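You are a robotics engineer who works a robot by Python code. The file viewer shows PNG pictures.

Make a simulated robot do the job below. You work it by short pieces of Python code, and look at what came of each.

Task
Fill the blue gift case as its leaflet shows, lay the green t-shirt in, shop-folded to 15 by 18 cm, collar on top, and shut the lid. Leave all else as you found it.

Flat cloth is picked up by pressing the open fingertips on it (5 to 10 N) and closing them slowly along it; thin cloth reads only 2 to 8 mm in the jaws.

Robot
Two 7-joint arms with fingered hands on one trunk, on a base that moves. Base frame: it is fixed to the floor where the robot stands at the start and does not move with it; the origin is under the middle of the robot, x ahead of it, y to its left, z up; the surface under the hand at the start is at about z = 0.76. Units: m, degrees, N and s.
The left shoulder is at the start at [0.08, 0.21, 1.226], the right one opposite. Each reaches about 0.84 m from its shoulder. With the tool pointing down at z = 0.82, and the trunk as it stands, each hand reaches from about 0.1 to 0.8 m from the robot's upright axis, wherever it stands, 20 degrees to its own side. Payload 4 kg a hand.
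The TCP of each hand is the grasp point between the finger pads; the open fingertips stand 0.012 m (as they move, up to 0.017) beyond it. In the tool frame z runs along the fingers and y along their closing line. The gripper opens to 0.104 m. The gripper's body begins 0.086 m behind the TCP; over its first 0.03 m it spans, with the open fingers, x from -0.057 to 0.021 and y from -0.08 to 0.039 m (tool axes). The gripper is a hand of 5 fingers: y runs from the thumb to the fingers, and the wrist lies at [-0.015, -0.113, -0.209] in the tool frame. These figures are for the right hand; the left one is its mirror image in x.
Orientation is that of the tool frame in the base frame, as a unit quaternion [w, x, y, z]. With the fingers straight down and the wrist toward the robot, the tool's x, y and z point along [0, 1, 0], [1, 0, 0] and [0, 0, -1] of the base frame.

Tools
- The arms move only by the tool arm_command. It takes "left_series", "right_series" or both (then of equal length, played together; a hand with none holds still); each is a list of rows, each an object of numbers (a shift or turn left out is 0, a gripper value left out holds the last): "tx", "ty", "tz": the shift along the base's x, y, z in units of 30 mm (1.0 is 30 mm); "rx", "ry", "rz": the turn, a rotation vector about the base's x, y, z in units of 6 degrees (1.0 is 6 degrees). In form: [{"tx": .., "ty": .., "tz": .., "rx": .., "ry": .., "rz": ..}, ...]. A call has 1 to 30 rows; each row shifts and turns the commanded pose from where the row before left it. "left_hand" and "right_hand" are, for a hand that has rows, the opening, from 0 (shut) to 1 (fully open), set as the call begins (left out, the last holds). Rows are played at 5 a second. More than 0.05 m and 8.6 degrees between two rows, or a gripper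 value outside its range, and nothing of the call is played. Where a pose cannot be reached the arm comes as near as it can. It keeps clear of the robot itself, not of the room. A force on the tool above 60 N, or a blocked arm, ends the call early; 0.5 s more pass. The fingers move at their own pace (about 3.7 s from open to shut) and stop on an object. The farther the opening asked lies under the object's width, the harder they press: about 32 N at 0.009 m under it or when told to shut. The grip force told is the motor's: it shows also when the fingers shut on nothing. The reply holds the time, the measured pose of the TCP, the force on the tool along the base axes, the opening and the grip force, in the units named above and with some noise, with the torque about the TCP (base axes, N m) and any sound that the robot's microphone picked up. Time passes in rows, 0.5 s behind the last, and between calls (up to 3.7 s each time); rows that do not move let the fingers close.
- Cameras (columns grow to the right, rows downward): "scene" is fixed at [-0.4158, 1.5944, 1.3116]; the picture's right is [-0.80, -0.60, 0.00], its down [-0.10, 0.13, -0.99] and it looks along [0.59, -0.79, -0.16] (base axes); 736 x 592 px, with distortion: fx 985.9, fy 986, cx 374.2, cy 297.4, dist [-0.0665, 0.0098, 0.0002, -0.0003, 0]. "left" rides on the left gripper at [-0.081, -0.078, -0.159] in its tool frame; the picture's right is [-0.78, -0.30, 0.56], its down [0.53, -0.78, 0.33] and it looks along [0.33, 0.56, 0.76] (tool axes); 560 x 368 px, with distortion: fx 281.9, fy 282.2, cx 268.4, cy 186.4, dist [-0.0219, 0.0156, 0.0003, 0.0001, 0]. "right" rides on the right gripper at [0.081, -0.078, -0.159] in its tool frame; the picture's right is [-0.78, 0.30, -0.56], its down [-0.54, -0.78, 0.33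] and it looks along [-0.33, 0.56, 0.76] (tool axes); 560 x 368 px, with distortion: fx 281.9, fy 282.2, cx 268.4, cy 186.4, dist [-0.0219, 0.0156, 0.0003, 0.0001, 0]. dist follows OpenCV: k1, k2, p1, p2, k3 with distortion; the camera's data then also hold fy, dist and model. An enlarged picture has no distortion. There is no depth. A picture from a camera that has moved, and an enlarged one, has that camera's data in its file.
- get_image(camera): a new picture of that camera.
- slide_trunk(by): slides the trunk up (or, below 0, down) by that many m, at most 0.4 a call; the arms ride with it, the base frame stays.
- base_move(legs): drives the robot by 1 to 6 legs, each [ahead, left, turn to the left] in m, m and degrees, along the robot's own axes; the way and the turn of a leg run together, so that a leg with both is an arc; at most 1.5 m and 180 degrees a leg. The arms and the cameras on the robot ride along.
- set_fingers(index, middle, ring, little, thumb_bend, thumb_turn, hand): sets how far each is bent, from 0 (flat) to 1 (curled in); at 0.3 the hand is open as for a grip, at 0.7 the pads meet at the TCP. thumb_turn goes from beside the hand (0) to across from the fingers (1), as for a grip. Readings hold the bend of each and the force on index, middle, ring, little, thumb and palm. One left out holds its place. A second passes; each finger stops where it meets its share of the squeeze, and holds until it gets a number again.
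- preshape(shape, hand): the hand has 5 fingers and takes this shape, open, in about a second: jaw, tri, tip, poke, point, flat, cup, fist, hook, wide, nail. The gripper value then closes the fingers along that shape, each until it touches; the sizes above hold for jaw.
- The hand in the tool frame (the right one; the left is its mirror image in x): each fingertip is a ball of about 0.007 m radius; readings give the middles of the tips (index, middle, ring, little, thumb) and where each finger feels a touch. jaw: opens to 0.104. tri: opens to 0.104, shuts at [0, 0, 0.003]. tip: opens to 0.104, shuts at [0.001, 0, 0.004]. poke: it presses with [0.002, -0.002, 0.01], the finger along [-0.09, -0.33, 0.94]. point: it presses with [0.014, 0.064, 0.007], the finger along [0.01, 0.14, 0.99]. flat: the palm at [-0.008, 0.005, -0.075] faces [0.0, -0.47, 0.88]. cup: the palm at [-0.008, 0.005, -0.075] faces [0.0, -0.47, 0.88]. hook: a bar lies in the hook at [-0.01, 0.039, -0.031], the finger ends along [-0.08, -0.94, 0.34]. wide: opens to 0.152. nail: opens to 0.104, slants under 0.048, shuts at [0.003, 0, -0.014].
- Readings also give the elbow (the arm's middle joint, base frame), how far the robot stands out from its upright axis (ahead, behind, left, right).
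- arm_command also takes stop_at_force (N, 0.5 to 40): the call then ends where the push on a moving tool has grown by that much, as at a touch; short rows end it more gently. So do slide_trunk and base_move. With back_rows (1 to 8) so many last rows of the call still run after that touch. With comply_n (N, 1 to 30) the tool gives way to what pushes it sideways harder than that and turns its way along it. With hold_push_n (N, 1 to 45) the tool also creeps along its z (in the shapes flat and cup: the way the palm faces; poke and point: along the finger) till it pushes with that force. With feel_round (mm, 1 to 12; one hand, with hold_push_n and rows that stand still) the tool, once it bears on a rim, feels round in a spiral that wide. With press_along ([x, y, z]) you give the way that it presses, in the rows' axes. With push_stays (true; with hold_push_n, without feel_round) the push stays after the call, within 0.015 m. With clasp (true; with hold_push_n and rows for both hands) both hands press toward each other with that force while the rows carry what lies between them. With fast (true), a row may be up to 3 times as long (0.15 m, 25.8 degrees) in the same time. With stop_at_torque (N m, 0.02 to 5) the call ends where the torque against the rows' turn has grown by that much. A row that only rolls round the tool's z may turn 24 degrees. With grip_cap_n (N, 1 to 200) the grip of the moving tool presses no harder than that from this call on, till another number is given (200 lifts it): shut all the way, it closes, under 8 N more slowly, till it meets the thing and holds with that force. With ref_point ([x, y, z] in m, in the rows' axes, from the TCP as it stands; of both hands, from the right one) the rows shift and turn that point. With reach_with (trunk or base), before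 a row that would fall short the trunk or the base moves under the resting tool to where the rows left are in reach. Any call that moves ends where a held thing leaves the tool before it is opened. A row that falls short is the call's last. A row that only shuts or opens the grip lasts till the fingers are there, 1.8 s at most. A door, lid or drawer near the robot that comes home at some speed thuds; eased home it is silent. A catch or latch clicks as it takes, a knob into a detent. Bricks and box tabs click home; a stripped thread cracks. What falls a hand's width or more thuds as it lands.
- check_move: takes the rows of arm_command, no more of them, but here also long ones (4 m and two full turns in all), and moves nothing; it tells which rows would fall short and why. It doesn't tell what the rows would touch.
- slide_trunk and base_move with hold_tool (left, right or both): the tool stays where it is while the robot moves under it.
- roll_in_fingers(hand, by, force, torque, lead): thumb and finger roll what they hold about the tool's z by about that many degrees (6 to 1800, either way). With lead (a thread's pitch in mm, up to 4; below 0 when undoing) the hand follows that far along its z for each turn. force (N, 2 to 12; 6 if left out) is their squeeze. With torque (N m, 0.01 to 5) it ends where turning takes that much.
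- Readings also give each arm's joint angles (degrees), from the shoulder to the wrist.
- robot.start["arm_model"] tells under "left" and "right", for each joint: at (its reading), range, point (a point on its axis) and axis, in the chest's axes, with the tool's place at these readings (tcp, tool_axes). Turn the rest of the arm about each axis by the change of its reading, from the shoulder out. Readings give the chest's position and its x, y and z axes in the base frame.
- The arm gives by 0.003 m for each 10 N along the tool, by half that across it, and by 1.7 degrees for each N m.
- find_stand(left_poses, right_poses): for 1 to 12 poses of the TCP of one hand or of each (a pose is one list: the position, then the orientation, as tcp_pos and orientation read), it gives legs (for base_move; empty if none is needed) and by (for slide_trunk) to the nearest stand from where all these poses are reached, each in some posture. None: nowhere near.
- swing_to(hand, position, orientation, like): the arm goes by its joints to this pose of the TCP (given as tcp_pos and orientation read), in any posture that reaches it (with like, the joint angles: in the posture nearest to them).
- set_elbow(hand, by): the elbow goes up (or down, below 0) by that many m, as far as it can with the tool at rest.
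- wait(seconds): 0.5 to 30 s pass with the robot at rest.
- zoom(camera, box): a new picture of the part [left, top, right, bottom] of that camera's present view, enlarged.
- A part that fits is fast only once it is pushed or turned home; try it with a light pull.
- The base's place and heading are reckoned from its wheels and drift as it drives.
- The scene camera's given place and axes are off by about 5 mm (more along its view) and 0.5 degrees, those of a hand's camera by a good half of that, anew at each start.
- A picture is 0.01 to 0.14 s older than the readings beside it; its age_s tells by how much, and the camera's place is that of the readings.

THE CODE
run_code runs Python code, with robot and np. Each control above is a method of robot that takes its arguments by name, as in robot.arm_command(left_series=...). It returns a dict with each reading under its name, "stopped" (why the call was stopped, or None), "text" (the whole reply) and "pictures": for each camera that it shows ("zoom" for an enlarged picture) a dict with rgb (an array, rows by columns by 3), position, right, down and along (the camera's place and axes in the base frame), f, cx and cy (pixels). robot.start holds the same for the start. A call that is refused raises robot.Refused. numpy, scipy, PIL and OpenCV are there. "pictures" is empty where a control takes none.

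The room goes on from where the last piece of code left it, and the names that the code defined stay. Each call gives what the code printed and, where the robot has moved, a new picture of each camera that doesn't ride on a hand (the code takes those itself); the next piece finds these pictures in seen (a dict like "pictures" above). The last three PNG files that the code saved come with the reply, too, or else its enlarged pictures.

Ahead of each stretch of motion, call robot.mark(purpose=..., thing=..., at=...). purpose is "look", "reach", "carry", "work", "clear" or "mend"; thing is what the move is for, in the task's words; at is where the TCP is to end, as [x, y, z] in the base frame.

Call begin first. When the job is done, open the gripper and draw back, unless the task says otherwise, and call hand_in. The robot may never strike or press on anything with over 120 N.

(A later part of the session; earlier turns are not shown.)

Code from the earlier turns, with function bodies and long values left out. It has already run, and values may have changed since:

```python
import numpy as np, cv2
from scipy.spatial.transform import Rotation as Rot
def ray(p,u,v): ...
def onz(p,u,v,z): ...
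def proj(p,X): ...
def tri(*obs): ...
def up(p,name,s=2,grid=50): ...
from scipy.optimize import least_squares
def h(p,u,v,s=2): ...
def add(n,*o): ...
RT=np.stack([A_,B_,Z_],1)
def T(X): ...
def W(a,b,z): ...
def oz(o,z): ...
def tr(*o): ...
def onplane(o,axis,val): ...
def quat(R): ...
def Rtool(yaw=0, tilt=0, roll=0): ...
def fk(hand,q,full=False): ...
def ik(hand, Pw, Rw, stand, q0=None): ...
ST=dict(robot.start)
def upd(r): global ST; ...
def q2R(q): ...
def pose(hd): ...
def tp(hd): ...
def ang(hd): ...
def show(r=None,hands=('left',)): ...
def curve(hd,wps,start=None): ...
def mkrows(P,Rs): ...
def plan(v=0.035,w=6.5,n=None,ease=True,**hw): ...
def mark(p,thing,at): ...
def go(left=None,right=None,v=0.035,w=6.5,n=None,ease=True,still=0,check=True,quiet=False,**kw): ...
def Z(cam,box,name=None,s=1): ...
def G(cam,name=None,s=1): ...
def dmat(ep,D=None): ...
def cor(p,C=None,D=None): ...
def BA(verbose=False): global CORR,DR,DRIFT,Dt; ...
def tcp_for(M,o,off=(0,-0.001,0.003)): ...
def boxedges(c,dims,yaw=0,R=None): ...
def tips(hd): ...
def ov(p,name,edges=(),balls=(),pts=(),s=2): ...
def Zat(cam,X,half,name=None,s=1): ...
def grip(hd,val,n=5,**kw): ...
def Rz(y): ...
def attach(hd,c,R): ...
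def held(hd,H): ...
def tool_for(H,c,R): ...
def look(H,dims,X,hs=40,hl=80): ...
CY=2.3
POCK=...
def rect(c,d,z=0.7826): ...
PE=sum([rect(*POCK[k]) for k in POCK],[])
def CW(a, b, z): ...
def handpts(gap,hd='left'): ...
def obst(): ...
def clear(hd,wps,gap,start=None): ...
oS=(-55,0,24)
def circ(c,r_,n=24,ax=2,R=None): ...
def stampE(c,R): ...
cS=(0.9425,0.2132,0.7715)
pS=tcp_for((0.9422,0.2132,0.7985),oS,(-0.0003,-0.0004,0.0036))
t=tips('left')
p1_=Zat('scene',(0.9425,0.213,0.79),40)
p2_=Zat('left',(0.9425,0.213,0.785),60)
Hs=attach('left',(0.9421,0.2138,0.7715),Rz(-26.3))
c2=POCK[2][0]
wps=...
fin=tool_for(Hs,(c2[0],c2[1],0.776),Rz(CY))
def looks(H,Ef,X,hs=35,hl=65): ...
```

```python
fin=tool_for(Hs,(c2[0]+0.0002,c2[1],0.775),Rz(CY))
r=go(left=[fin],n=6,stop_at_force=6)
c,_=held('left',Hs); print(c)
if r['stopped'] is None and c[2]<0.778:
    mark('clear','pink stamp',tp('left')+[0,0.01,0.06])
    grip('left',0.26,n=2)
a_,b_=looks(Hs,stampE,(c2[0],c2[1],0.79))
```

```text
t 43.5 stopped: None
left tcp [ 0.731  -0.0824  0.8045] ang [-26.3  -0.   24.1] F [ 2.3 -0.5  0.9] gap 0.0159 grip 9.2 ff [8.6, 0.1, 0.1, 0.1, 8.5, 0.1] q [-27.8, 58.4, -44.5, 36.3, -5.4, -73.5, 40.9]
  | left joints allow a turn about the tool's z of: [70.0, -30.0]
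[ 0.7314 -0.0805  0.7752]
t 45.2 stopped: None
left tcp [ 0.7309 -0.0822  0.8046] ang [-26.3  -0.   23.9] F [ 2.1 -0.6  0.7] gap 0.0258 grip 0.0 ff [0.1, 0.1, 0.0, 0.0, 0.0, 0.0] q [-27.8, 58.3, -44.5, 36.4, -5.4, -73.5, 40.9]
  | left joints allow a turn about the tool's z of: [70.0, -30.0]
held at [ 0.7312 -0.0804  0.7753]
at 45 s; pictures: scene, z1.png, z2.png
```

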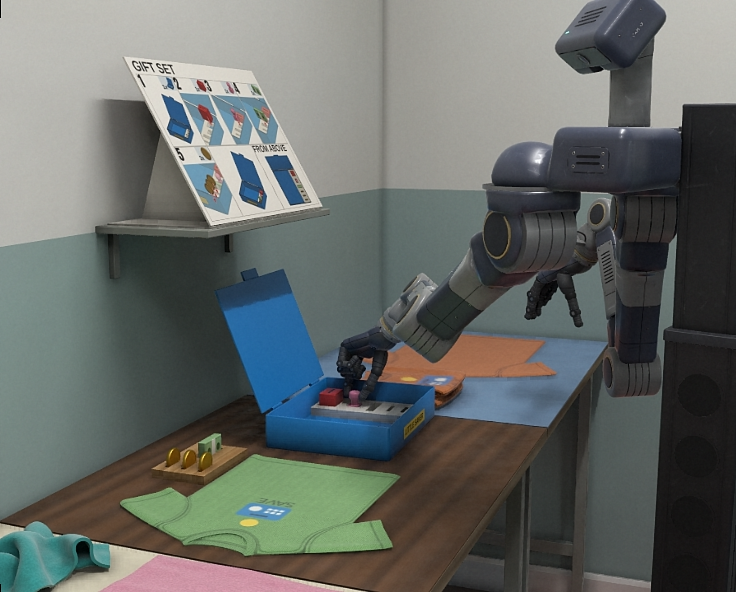

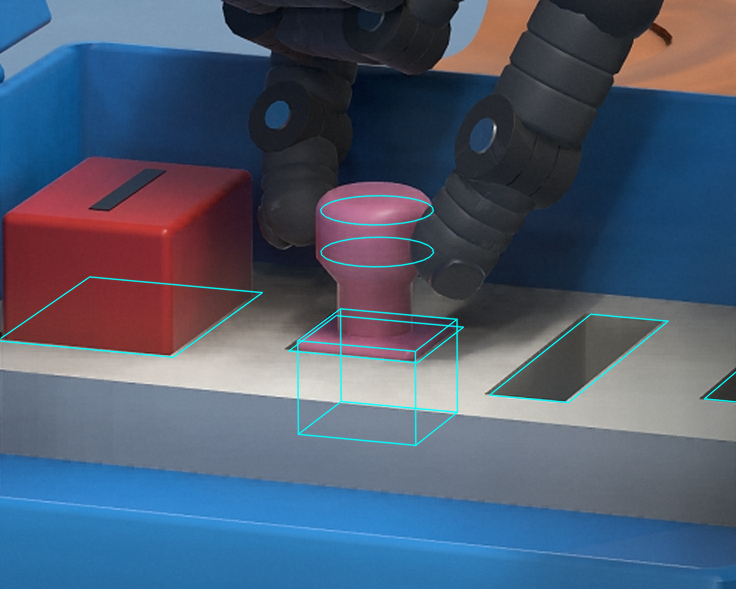

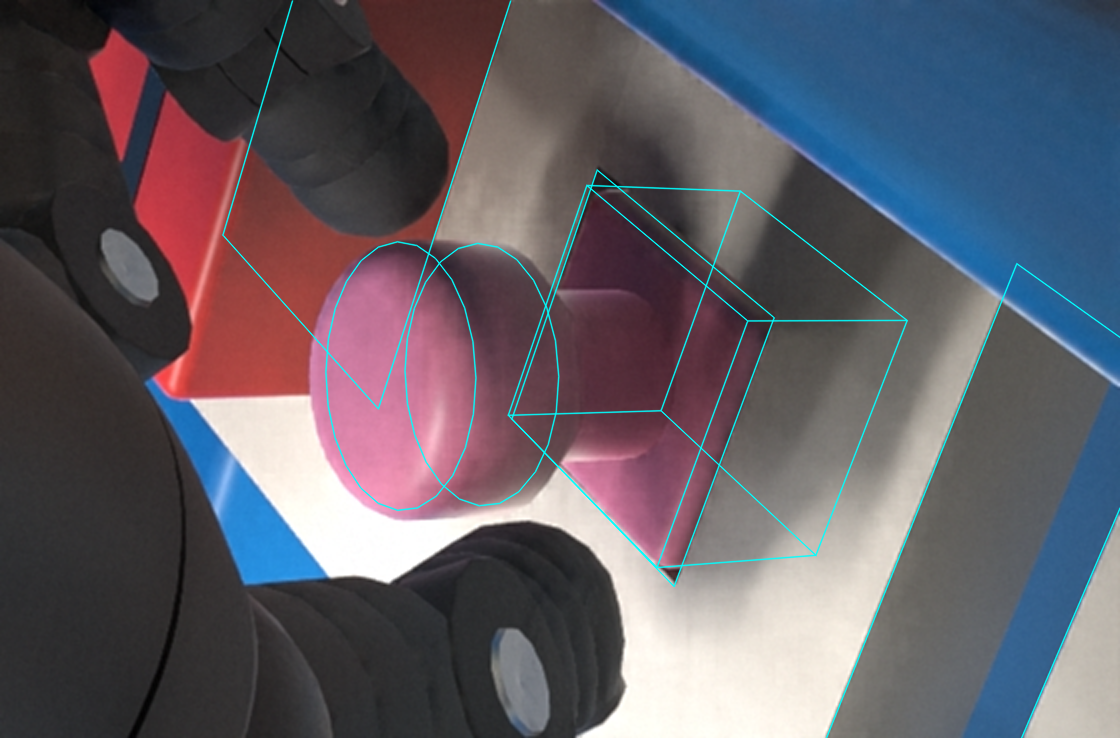

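```python
oN=(1.0,0,0); pN=tcp_for((0.8538,0.2735,0.796),oN,(0,-0.001,0.0034))
p=tp('left')
wps=[(p+[0,0,0.025],None),((0.725,-0.03,0.862),(-20,0,18)),((0.765,0.19,0.865),(-5,0,3)),((0.835,0.268,0.845),oN),(pN+[0,0,0.022],oN)]
print(clear('left',wps+[(pN,oN)],0.028))
mark('reach','green bundle of notes',pN)
go(left=wps,v=0.028)
cN=(0.8538,0.2625,0.7863); dN=(0.013,0.055,0.0335)
notesE=lambda c,R: boxedges(c,dN,R=R)
t=tips('left')
p1_=Zat('scene',(0.854,0.28,0.795),42); ov(p1_,'z1.png',notesE(cN,Rz(1)),[t[0],t[4]],s=1)
p2_=Zat('left',(0.854,0.275,0.795),90); ov(p2_,'z2.png',notesE(cN,Rz(1)),[t[0],t[4]])
```

```text
{'lid': (0.025, 0.63, 1), 'shelf': (0.064, 0.92, 29), 'wall': (0.11, 1.0, 3), 'rim': (0.012, 0.0, 2)}
t 49.6 stopped: None
left tcp [0.8554 0.2746 0.8208] ang [0.7 0.1 0.1] F [ 0.3  0.3 -0.4] gap 0.0258 grip 0.1 ff [0.0, 0.0, 0.0, 0.0, 0.0, 0.1] q [24.8, 39.0, -28.8, 71.1, 6.0, -70.6, 19.9]
  | left joints allow a turn about the tool's z of: [90.0, -90.0]
at 50 s; pictures: scene, z1.png, z2.png
```

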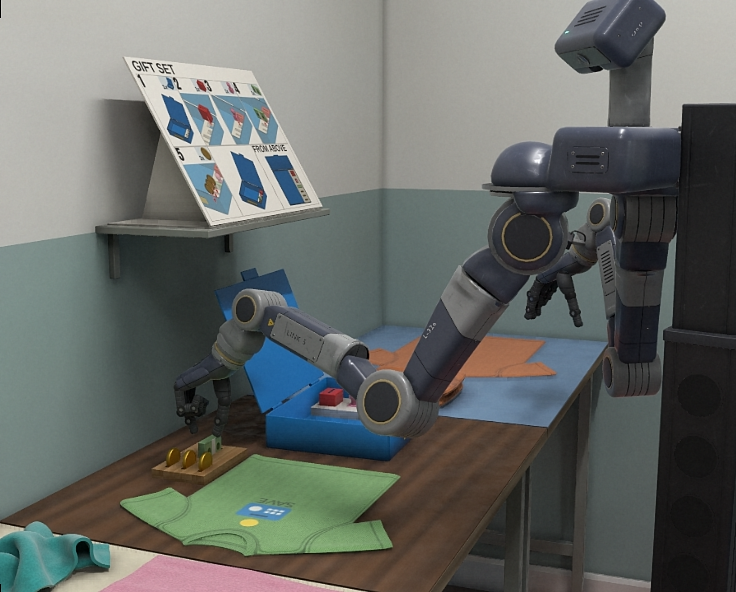

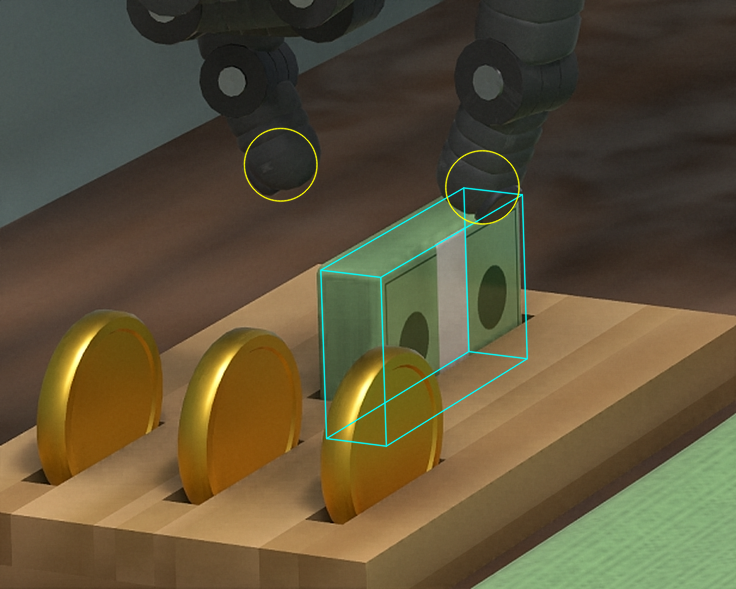

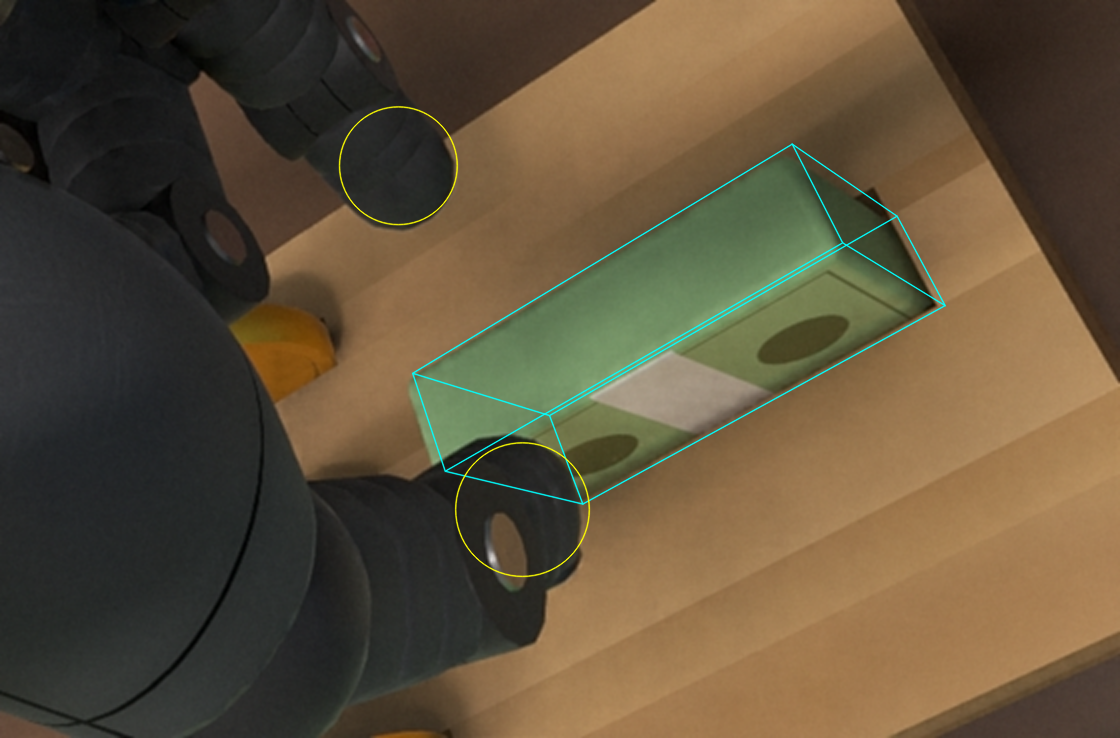

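```python
go(left=[(pN,oN)],v=0.012)
grip('left',0.0,n=3,grip_cap_n=12)
print(ST['left_fingertips']); t=tips('left')
cN=(0.8538,0.2633,0.7863)
p1_=Zat('scene',(0.854,0.28,0.795),42); ov(p1_,'z1.png',notesE(cN,Rz(1)),[t[0],t[4]],s=1)
p2_=Zat('left',(0.854,0.268,0.79),75); ov(p2_,'z2.png',notesE(cN,Rz(1)),[t[0],t[4]])
```

```text
t 50.7 stopped: None
left tcp [0.8548 0.2736 0.7999] ang [1.3 0.1 0.2] F [ 1.1  0.  -1. ] gap 0.0258 grip 0.1 ff [0.0, 0.0, 0.0, 0.1, 0.0, 0.0] q [24.4, 37.5, -29.0, 69.1, 4.7, -67.4, 20.9]
  | left joints allow a turn about the tool's z of: [90.0, -90.0]
t 53.0 stopped: None
left tcp [0.8548 0.2729 0.7998] ang [1.3 0.1 0.2] F [ 1.  -0.2 -1.4] gap 0.0069 grip 11.9 ff [12.1, 0.1, 0.0, 0.0, 12.2, 0.0] q [24.3, 37.5, -29.0, 69.1, 4.6, -67.4, 21.1]
  | left joints allow a turn about the tool's z of: [90.0, -90.0]
[[-0.0014, 0.0104, 0.0048], [0.0075, -0.0034, -0.058], [0.025, -0.0059, -0.064], [0.0366, -0.0064, -0.0702], [0.0002, -0.0134, 0.0035]]
at 53 s; pictures: scene, z1.png, z2.png
```

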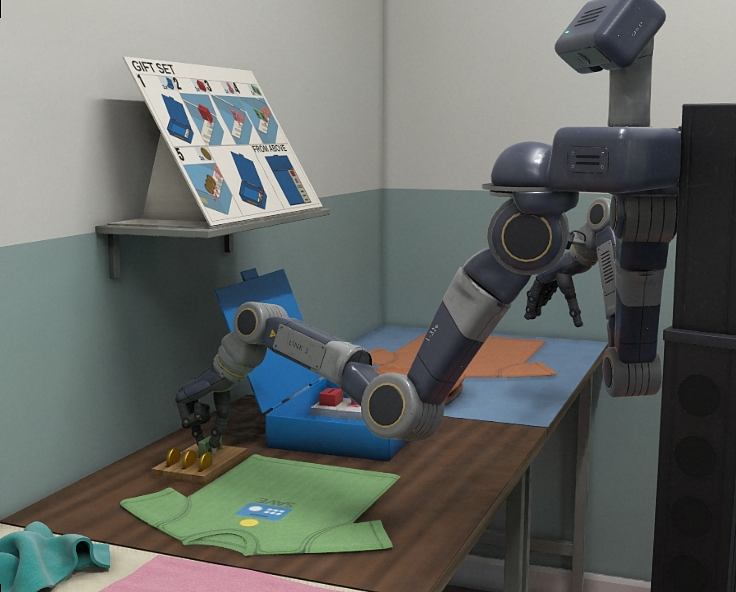

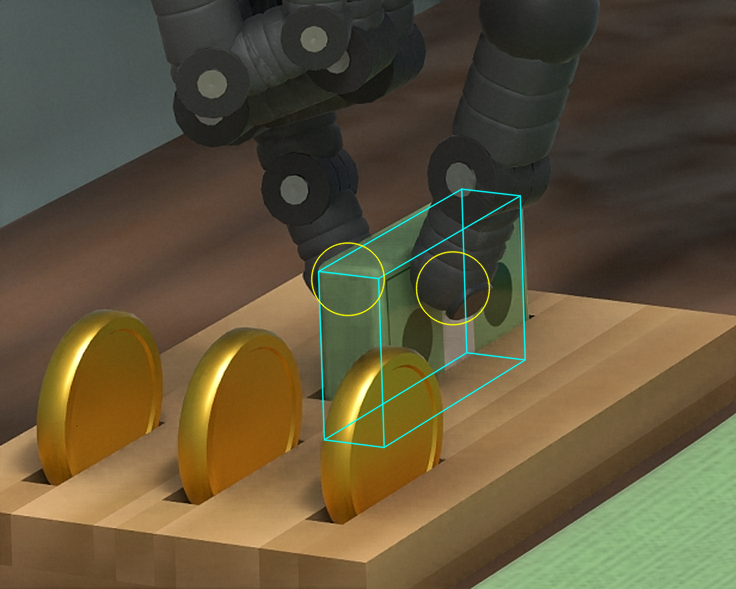

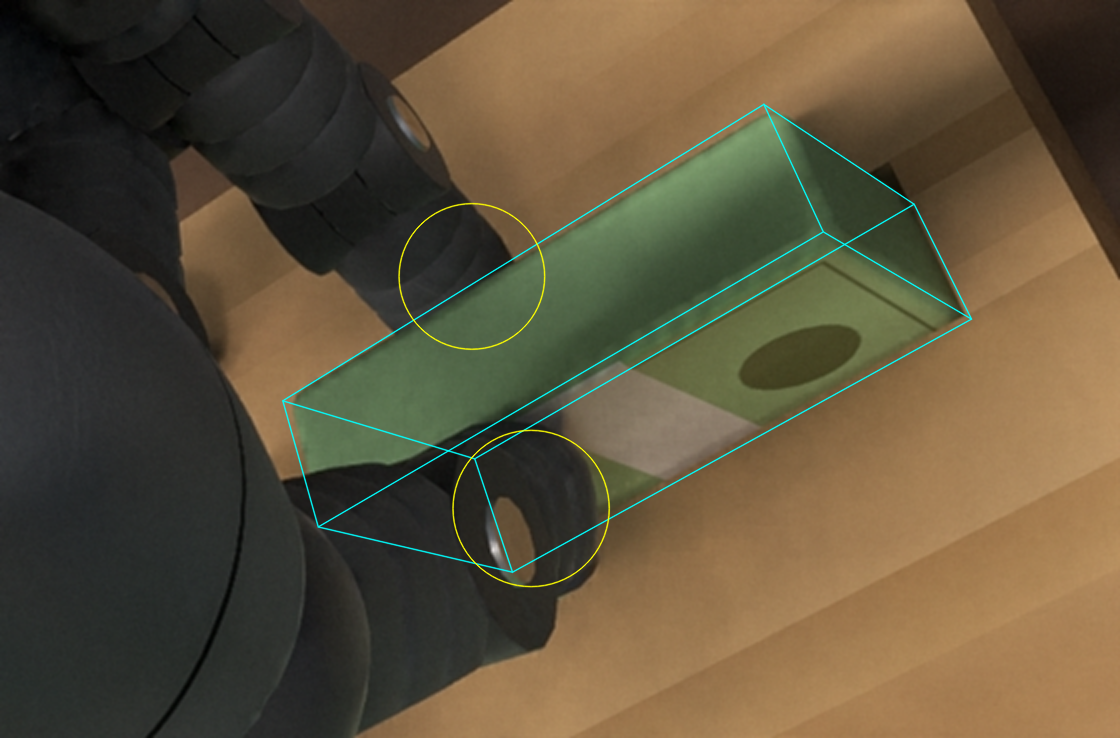

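```python
Hn=attach('left',(0.8535,0.263,0.7863),Rz(1))
c3=POCK[3][0]
wps=[tool_for(Hn,(0.8535,0.263,0.803),Rz(1)),tool_for(Hn,(0.835,0.255,0.832),Rz(1)),tool_for(Hn,(0.755,0.18,0.858),Rz(1)),tool_for(Hn,(0.695,-0.05,0.842),Rz(CY)),tool_for(Hn,(c3[0],c3[1],0.809),Rz(CY))]
fin=tool_for(Hn,(c3[0],c3[1],0.787),Rz(CY))
print(clear('left',wps+[fin],0.012))
mark('carry','green bundle of notes',fin[0])
go(left=wps,v=0.026)
a_,b_=looks(Hn,notesE,(c3[0],c3[1],0.80),38,85)
```

```text
{'lid': (0.044, 0.36, 1), 'shelf': (0.064, 0.1, 29), 'wall': (0.112, 0.02, 7), 'rim': (0.037, 0.42, 4)}
t 58.4 stopped: None
left tcp [ 0.692  -0.0728  0.8221] ang [ 2.3 -0.  -0.2] F [ 1.9  0.7 -0.9] gap 0.0069 grip 12.1 ff [12.1, 0.1, 0.0, 0.0, 12.0, 0.0] q [-23.7, 50.0, -36.8, 55.9, -7.2, -85.5, 70.2]
  | left joints allow a turn about the tool's z of: [130.0, -40.0]
held at [ 0.6908 -0.0827  0.8087]
at 58 s; pictures: scene, z1.png, z2.png
```

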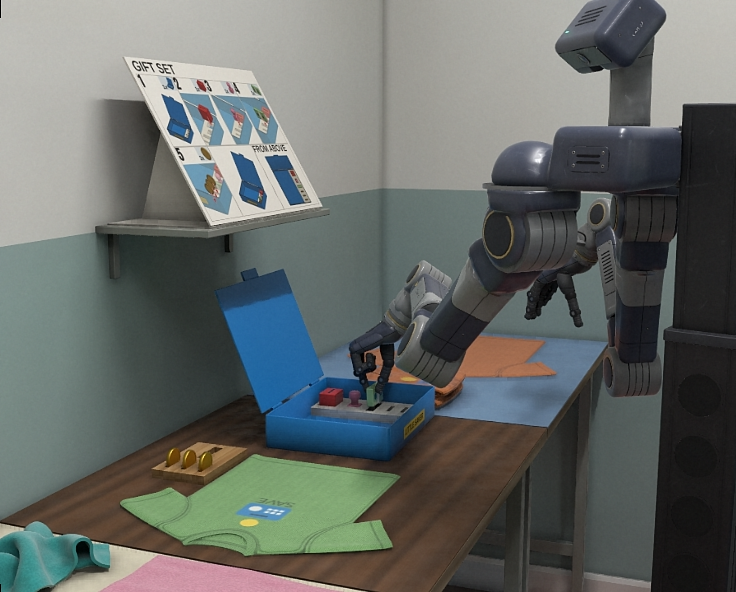

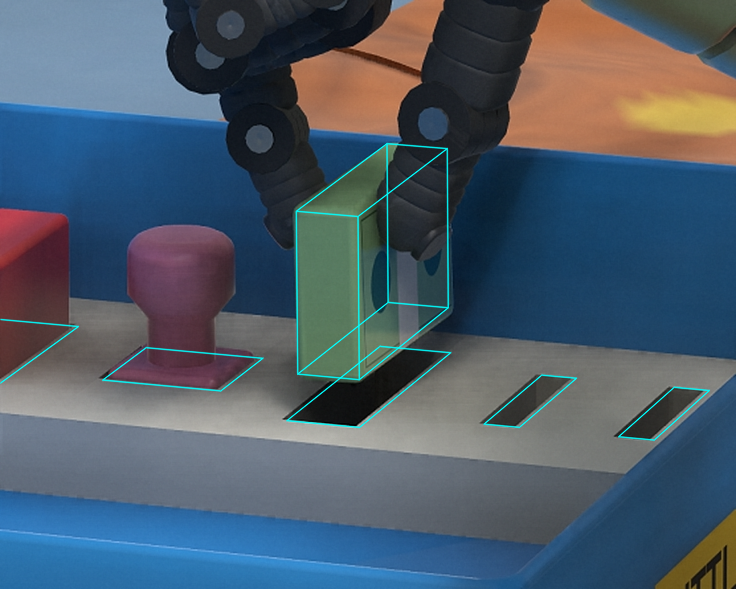

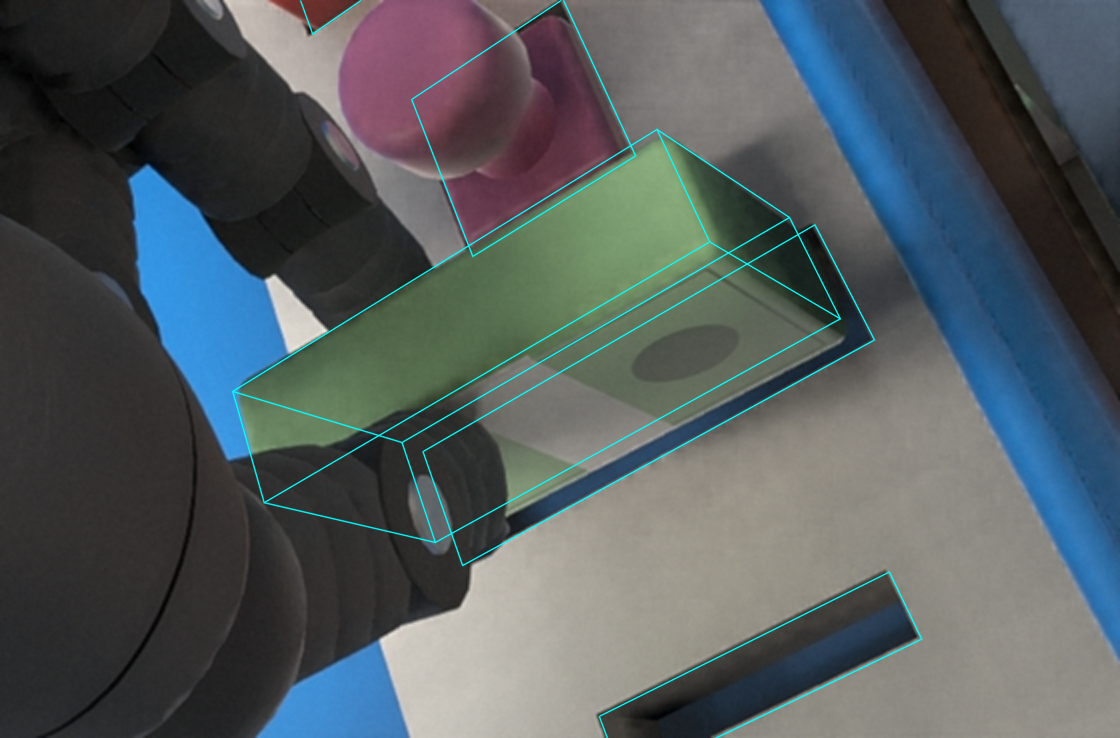

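```python
c,R=held('left',Hn)
Hn=attach('left',c+[-0.0006,0,-0.0005],R@Rot.from_euler('y',2,degrees=True).as_matrix())
w1=tool_for(Hn,(c3[0]+0.0002,c3[1],0.803),Rz(CY)); fin=tool_for(Hn,(c3[0]+0.0002,c3[1],0.7875),Rz(CY))
r=go(left=[w1,fin],n=7,stop_at_force=6)
c,_=held('left',Hn); print(c,ST['left_bend'])
a_,b_=looks(Hn,notesE,(c3[0],c3[1],0.79),38,85)
```

```text
t 60.1 stopped: None
left tcp [ 0.6929 -0.0719  0.8012] ang [2.7 2.  0.2] F [ 1.2  0.3 -2. ] gap 0.0069 grip 12.1 ff [12.0, 0.0, 0.0, 0.0, 12.0, 0.0] q [-24.3, 48.4, -38.0, 53.8, -9.8, -82.7, 73.0]
  | left joints allow a turn about the tool's z of: [130.0, -40.0]
[ 0.6917 -0.0817  0.7871] [0.66, 1.0, 1.0, 1.0, 0.66, 1.0]
held at [ 0.6917 -0.0817  0.7871]
at 60 s; pictures: scene, z1.png, z2.png
```

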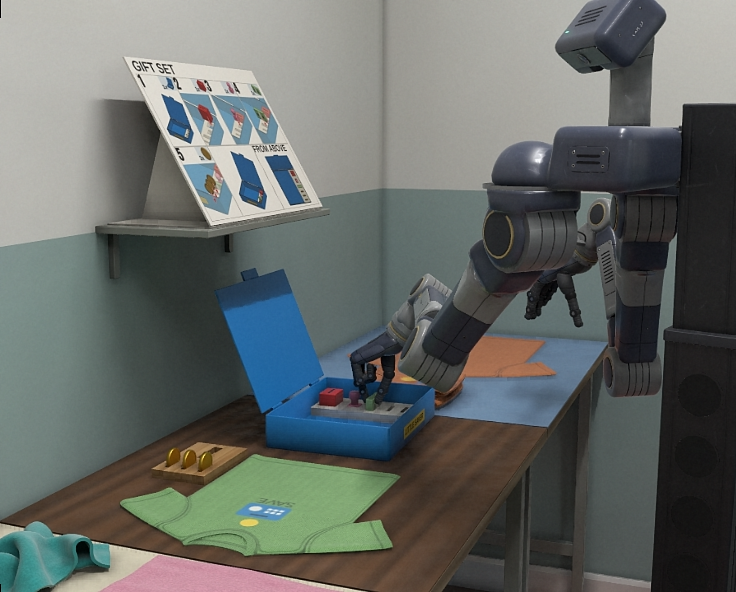

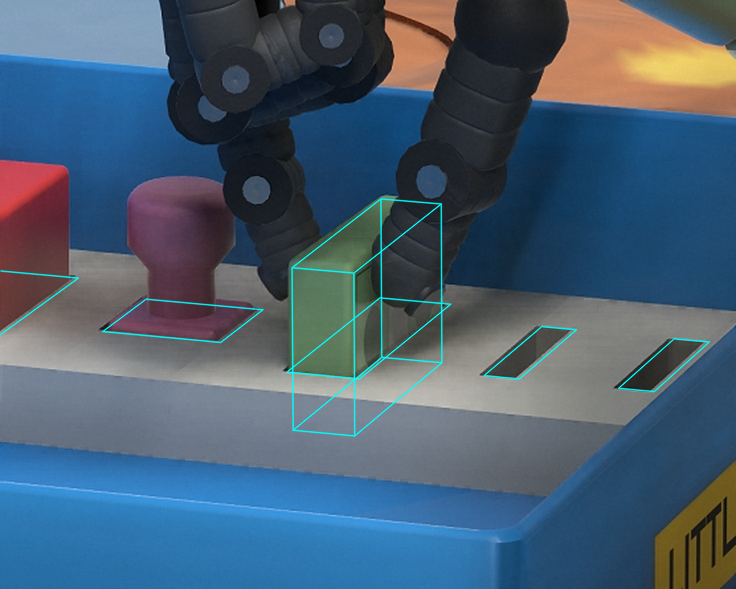

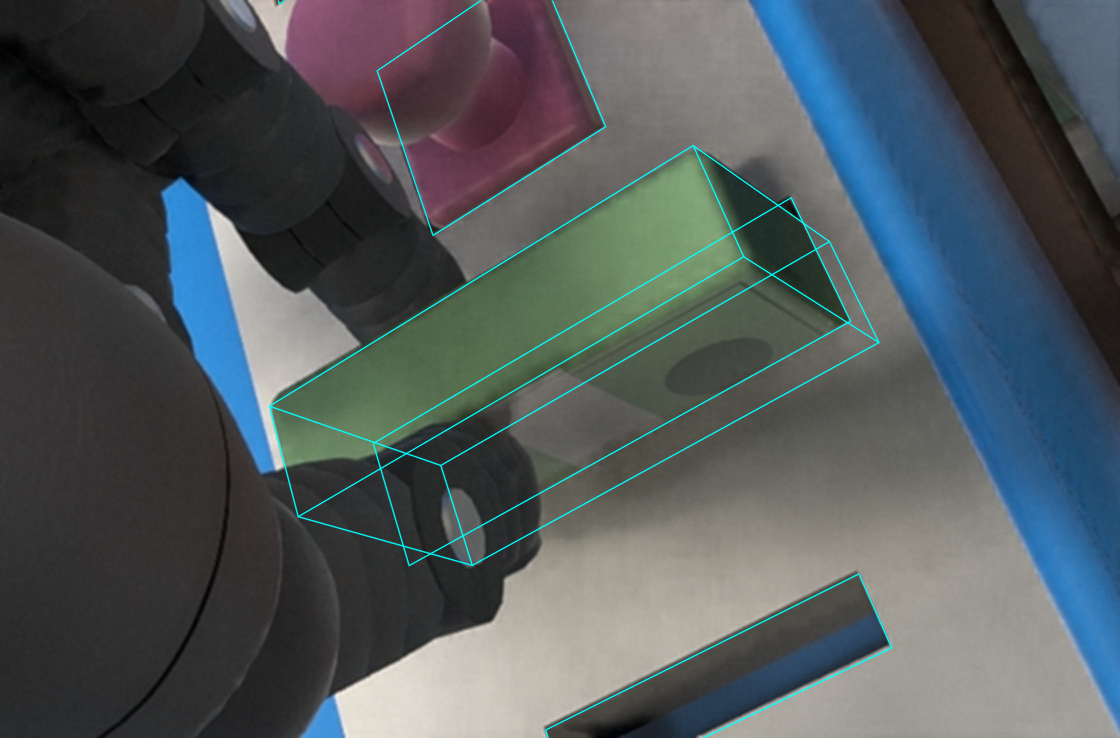

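```python
mark('clear','green bundle of notes',tp('left')+[0,0.01,0.06])
grip('left',0.15,n=2)
print(ST['left_fingertips'])
Z('scene',[320,375,410,425],'z3.png')
oC=(1.0,0,0); cC={1:(0.8230,0.3328,0.7865),2:(0.8531,0.3333,0.7865),3:(0.8831,0.3338,0.7865)}
pC=tcp_for((cC[1][0],cC[1][1],0.797),oC,(-0.0005,-0.001,0.004))
p=tp('left')
wps=[(p+[-0.0005,0,0.025],None),((0.70,-0.02,0.858),oC),((0.755,0.21,0.86),oC),((0.812,0.32,0.842),oC),(pC+[0,0,0.02],oC)]
print(clear('left',wps+[(pC,oC)],0.016))
mark('reach','first gold coin',pC)
go(left=wps,v=0.03)
def coinE(c,R):
    C=W(*c); return circ(T(C+R[:,0]*0.0025),0.0175,32,0,R)+circ(T(C-R[:,0]*0.0025),0.0175,32,0,R)
def lookcoin(k):
    t=tips('left'); E=sum([coinE(cC[j],Rz(1)) for j in cC if j>=k],[])
    p1_=Zat('scene',np.array(cC[k])+[0.01,0,0.012],36); ov(p1_,'z1.png',E,[t[0],t[4]],s=1)
    p2_=Zat('left',np.array(cC[k])+[0.005,0,0.008],70); ov(p2_,'z2.png',E,[t[0],t[4]])
lookcoin(1)
```

```text
t 61.6 stopped: None
left tcp [ 0.6931 -0.0716  0.8013] ang [2.8 2.  0.2] F [ 1.1  0.3 -1.8] gap 0.0154 grip 0.2 ff [0.1, 0.0, 0.0, 0.1, 0.0, 0.0] q [-24.3, 48.3, -37.9, 53.8, -9.8, -82.7, 73.0]
  | left joints allow a turn about the tool's z of: [130.0, -40.0]
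[[-0.0006, 0.0156, 0.004], [0.0085, -0.0049, -0.0487], [0.0245, -0.0065, -0.0563], [0.0365, -0.0082, -0.0651], [0.0002, -0.0159, 0.0032]]
{'lid': (0.044, 0.59, 1), 'shelf': (0.085, 0.92, 29), 'wall': (0.143, 0.97, 7), 'rim': (0.026, 0.54, 4)}
t 66.2 stopped: None
left tcp [0.8239 0.3352 0.8215] ang [1.  0.1 0.1] F [ 0.7 -1.4 -0.3] gap 0.0154 grip 0.0 ff [0.0, 0.0, 0.0, 0.0, 0.1, 0.1] q [33.8, 32.5, -27.3, 80.7, 8.2, -73.1, 10.8]
  | left joints allow a turn about the tool's z of: [110.0, -120.0]
at 66 s; pictures: scene, z3.png, z1.png, z2.png
```

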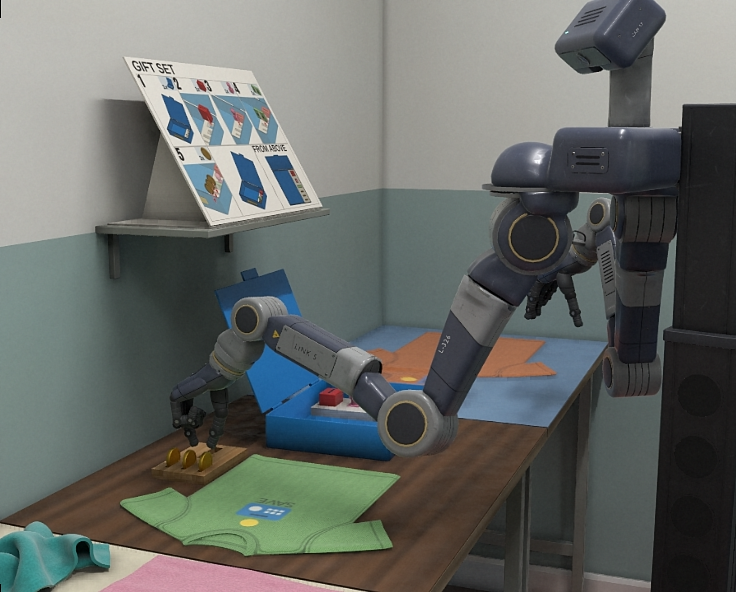

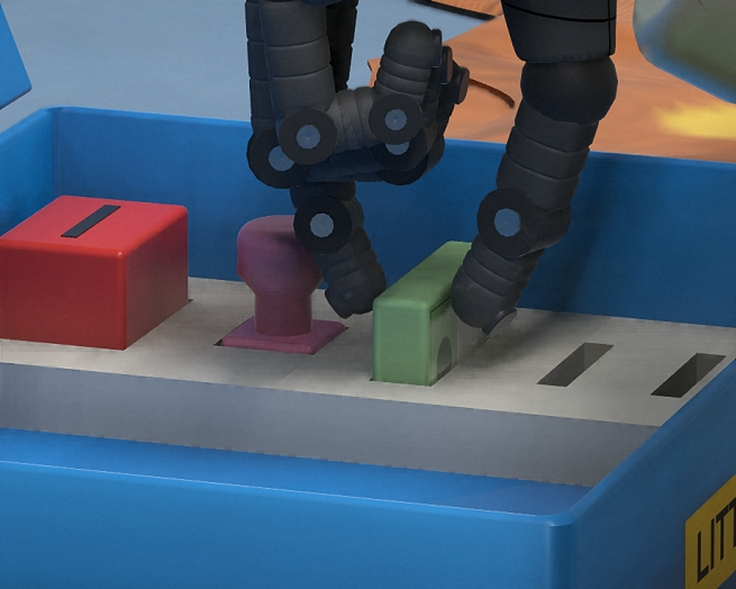

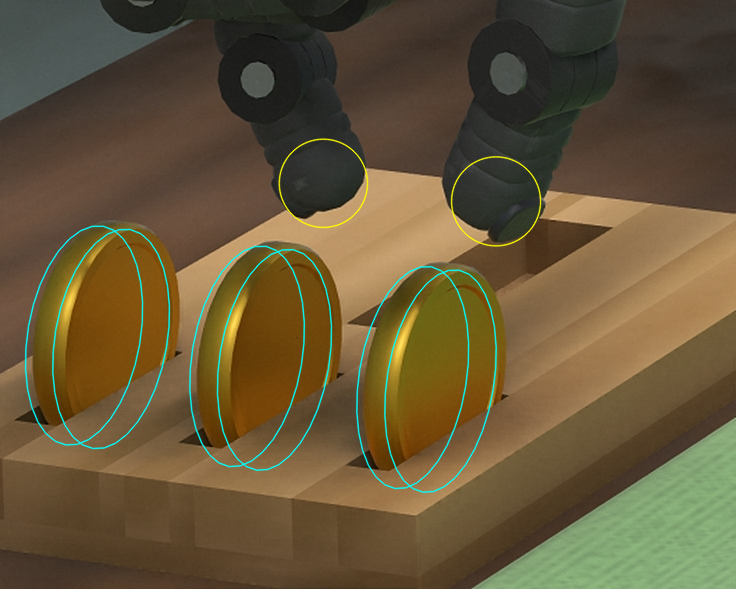

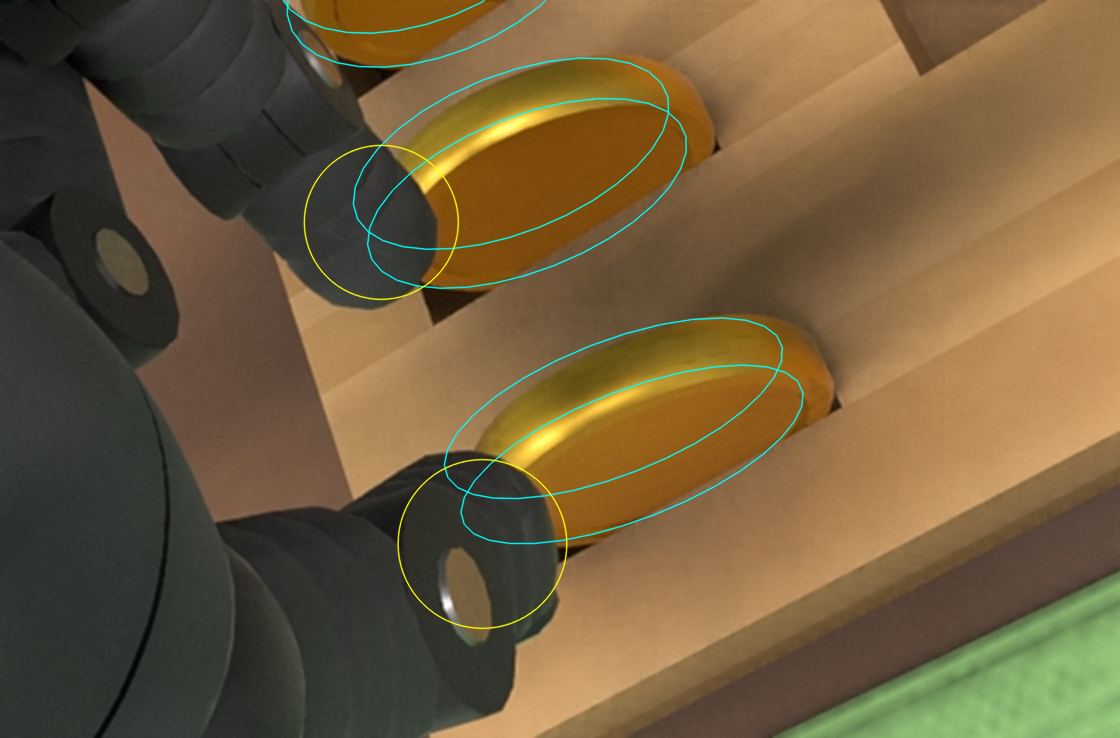

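```python
cC={1:(0.8227,0.3297,0.7866),2:(0.8528,0.3303,0.7866),3:(0.8829,0.3309,0.7866)}
pC=tcp_for((cC[1][0],cC[1][1],0.7965),oC,(-0.0005,-0.0008,0.004))
go(left=[(pC,oC)],v=0.012)
grip('left',0.0,n=3,grip_cap_n=9)
print(ST['left_fingertips']); lookcoin(1)
```

```text
t 68.1 stopped: None
left tcp [0.8232 0.3289 0.8002] ang [1.  0.  0.2] F [1.  0.9 0. ] gap 0.0154 grip 0.1 ff [0.0, 0.0, 0.0, 0.0, 0.0, 0.0] q [33.1, 30.8, -27.6, 78.8, 7.0, -69.7, 11.6]
  | left joints allow a turn about the tool's z of: [110.0, -110.0]
t 70.0 stopped: None
left tcp [0.8234 0.3288 0.8003] ang [1.  0.1 0.1] F [1.5 0.8 0. ] gap 0.0 grip 8.8 ff [10.1, 0.1, 0.0, 0.1, 9.4, 0.1] q [33.1, 30.8, -27.6, 78.8, 6.9, -69.6, 11.6]
  | left joints allow a turn about the tool's z of: [110.0, -110.0]
[[-0.001, 0.0057, 0.0041], [0.009, -0.0029, -0.0563], [0.0246, -0.007, -0.0638], [0.0365, -0.0068, -0.0681], [0.0009, -0.0104, 0.0033]]
at 70 s; pictures: scene, z1.png, z2.png
```

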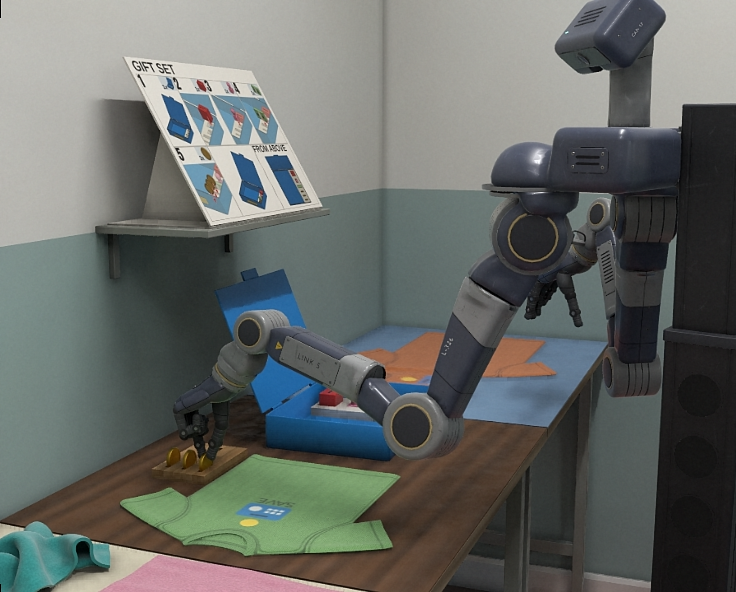

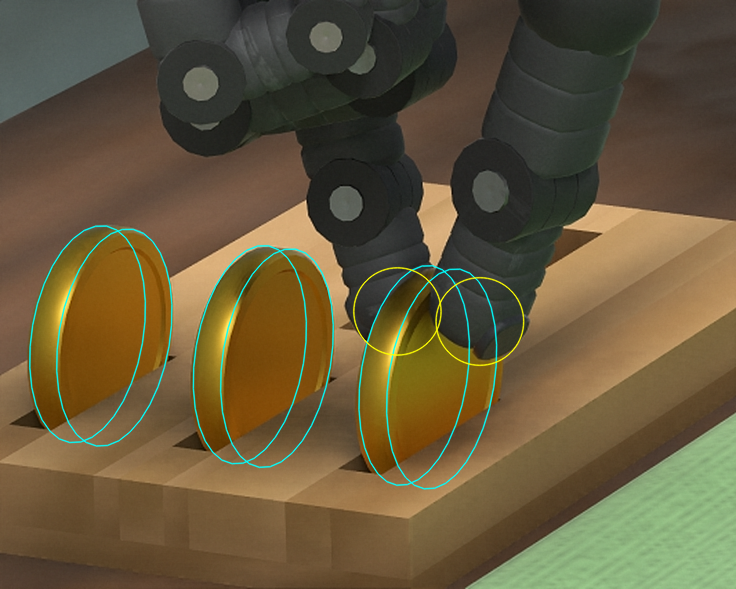

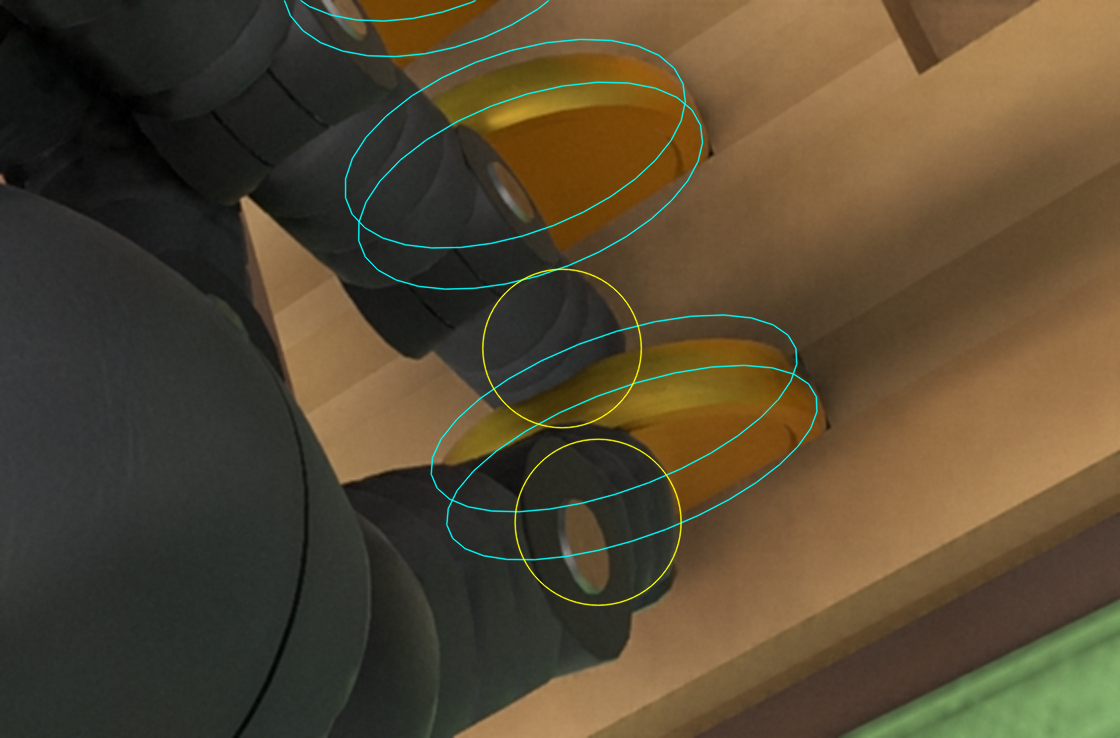

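```python
Hc=attach('left',np.array(cC[1])+[-0.0012,-0.0003,0],Rz(1))
def carry_coin(k,slot,Rfin=None,hover=0.809):
    c=np.array(cC[k]); cs=POCK[slot][0]; Rf=Rz(CY) if Rfin is None else Rfin
    wps=[tool_for(Hc,(c[0]-0.001,c[1],0.803),Rz(1)),tool_for(Hc,(c[0]-0.015,c[1]-0.012,0.832),Rz(1)),tool_for(Hc,(0.73,0.18,0.858),Rz(1)),tool_for(Hc,(cs[0]+0.008,-0.05,0.842),Rf),tool_for(Hc,(cs[0],cs[1],hover),Rf)]
    print(clear('left',wps,0.004))
    mark('carry','gold coin',tool_for(Hc,(cs[0],cs[1],0.79),Rf)[0])
    go(left=wps,v=0.027)
carry_coin(1,4)
a_,b_=looks(Hc,coinE,(*POCK[4][0],0.80),30,70)
```

```text
{'lid': (0.062, 0.42, 22), 'shelf': (0.085, 0.08, 29), 'wall': (0.143, 0.03, 7), 'rim': (0.036, 1.0, 4)}
t 75.6 stopped: None
left tcp [ 0.6585 -0.0842  0.8228] ang [2.5 0.2 0.1] F [ 1.1  0.6 -0.9] gap 0.0 grip 9.4 ff [9.5, 0.0, 0.0, 0.1, 9.6, 0.1] q [-26.9, 48.9, -37.6, 58.3, -8.2, -89.4, 73.5]
  | left joints allow a turn about the tool's z of: [140.0, -50.0]
held at [ 0.6566 -0.0837  0.8091]
at 76 s; pictures: scene, z1.png, z2.png
```

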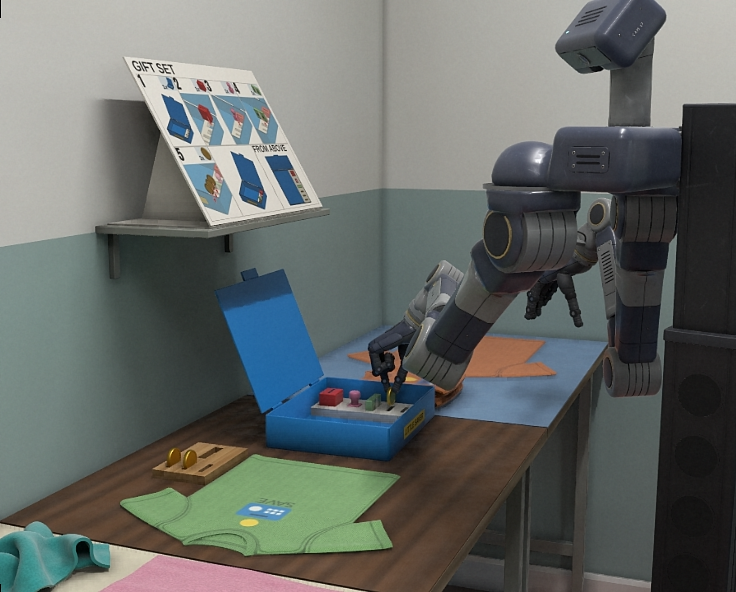

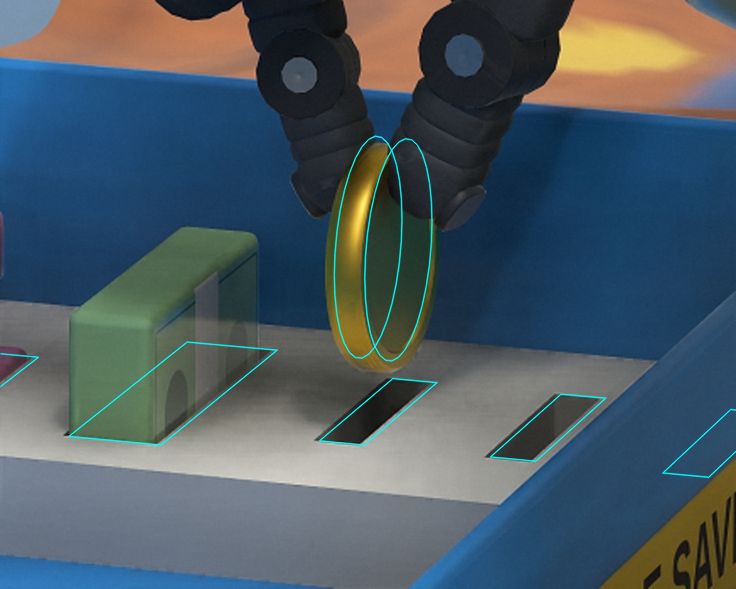

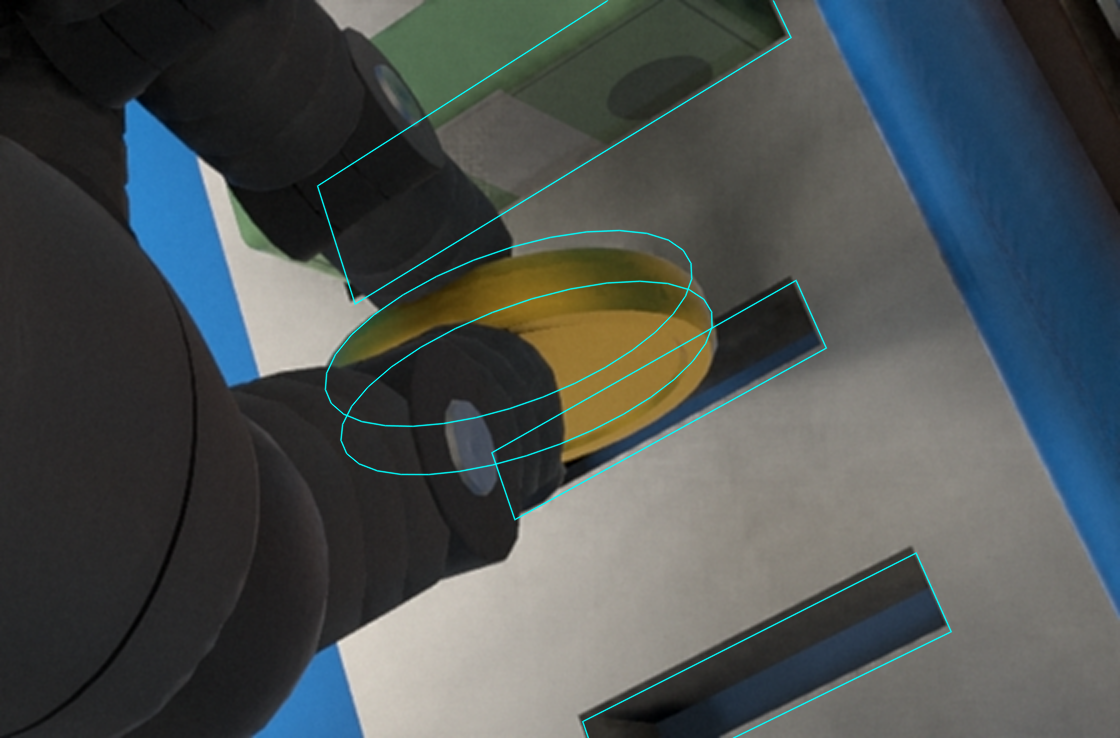

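```python
from scipy.spatial import ConvexHull
def coinpts(R0=0.0178,t=0.0027,f=0.0018):
    P=[]
    for s in(-1,1):
        for ph in np.linspace(0,np.pi/2,4):
            rr=R0-f+f*np.cos(ph); x=s*(t-f+f*np.sin(ph))
            P+=[(x,rr*np.cos(a),rr*np.sin(a)) for a in np.linspace(0,2*np.pi,60,endpoint=False)]
    return np.array(P)
def fitcoin(obs,c0,R0_):
    def un(x): return np.array(c0)+x[:3],R0_@Rot.from_rotvec([0,x[3],x[4]]).as_matrix()
    def res(x):
        c,R=un(x); X=W(*c)+coinpts(0.0178+x[5])@R.T; r=[]
        for p,uv,s in obs:
            q=cor(p); e=ConvexHull(proj(q,X)).equations; U=(np.array(uv)+.5)/s-.5
            r+=list((U@e[:,:2].T+e[:,2]).max(1)/q['f']*np.linalg.norm(W(*c)-q['position'])/0.0002)
        return np.r_[r,x[:3]/0.003,x[3:5]/0.15,x[5]/0.0004]
    s=least_squares(res,np.zeros(6),x_scale=[.001]*3+[.05]*2+[.001],diff_step=None,loss='soft_l1'); c,R=un(s.x)
    print('fit',s.x[:3],np.degrees(s.x[3:5]),0.0178+s.x[5],s.cost); return c,R
c,R=held('left',Hc)
c,R=fitcoin([(a_,[(326,270),(330,212),(345,165),(362,147),(328,310),(340,350),(360,368),(382,373),(405,362),(422,335),(433,290),(437,240)],1),(b_,[(331,360),(460,273),(520,254),(590,247),(650,257),(695,285),(714,330),(712,365),(690,400),(640,435),(570,461)],2)],c,R)
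print(c,Rot.from_matrix(RT.T@R).as_euler('ZYX',degrees=True))
ov(a_,'z1.png',coinE(c,R)+PE,s=1); ov(b_,'z2.png',coinE(c,R)+PE)
print(oz(h(b_,792,276),0.7826),oz(h(b_,824,346),0.7826),oz(h(b_,912,547),0.7826),oz(h(b_,948,629),0.7826),oz(h(b_,579,716),0.7826))
```

```text
fit [-0.0002  0.0011 -0.0014] [ 5.1069 -4.3282] 0.018029917747685514 17.196904936679516
[ 0.6563 -0.0825  0.8077] [-1.7745  5.0137 -0.12  ]
[ 0.6622 -0.1015  0.7826] [ 0.6545 -0.1019  0.7826] [ 0.6341 -0.1026  0.7826] [ 0.6264 -0.1029  0.7826] [ 0.6326 -0.0652  0.7826]
at 76 s; pictures: z1.png, z2.png
```

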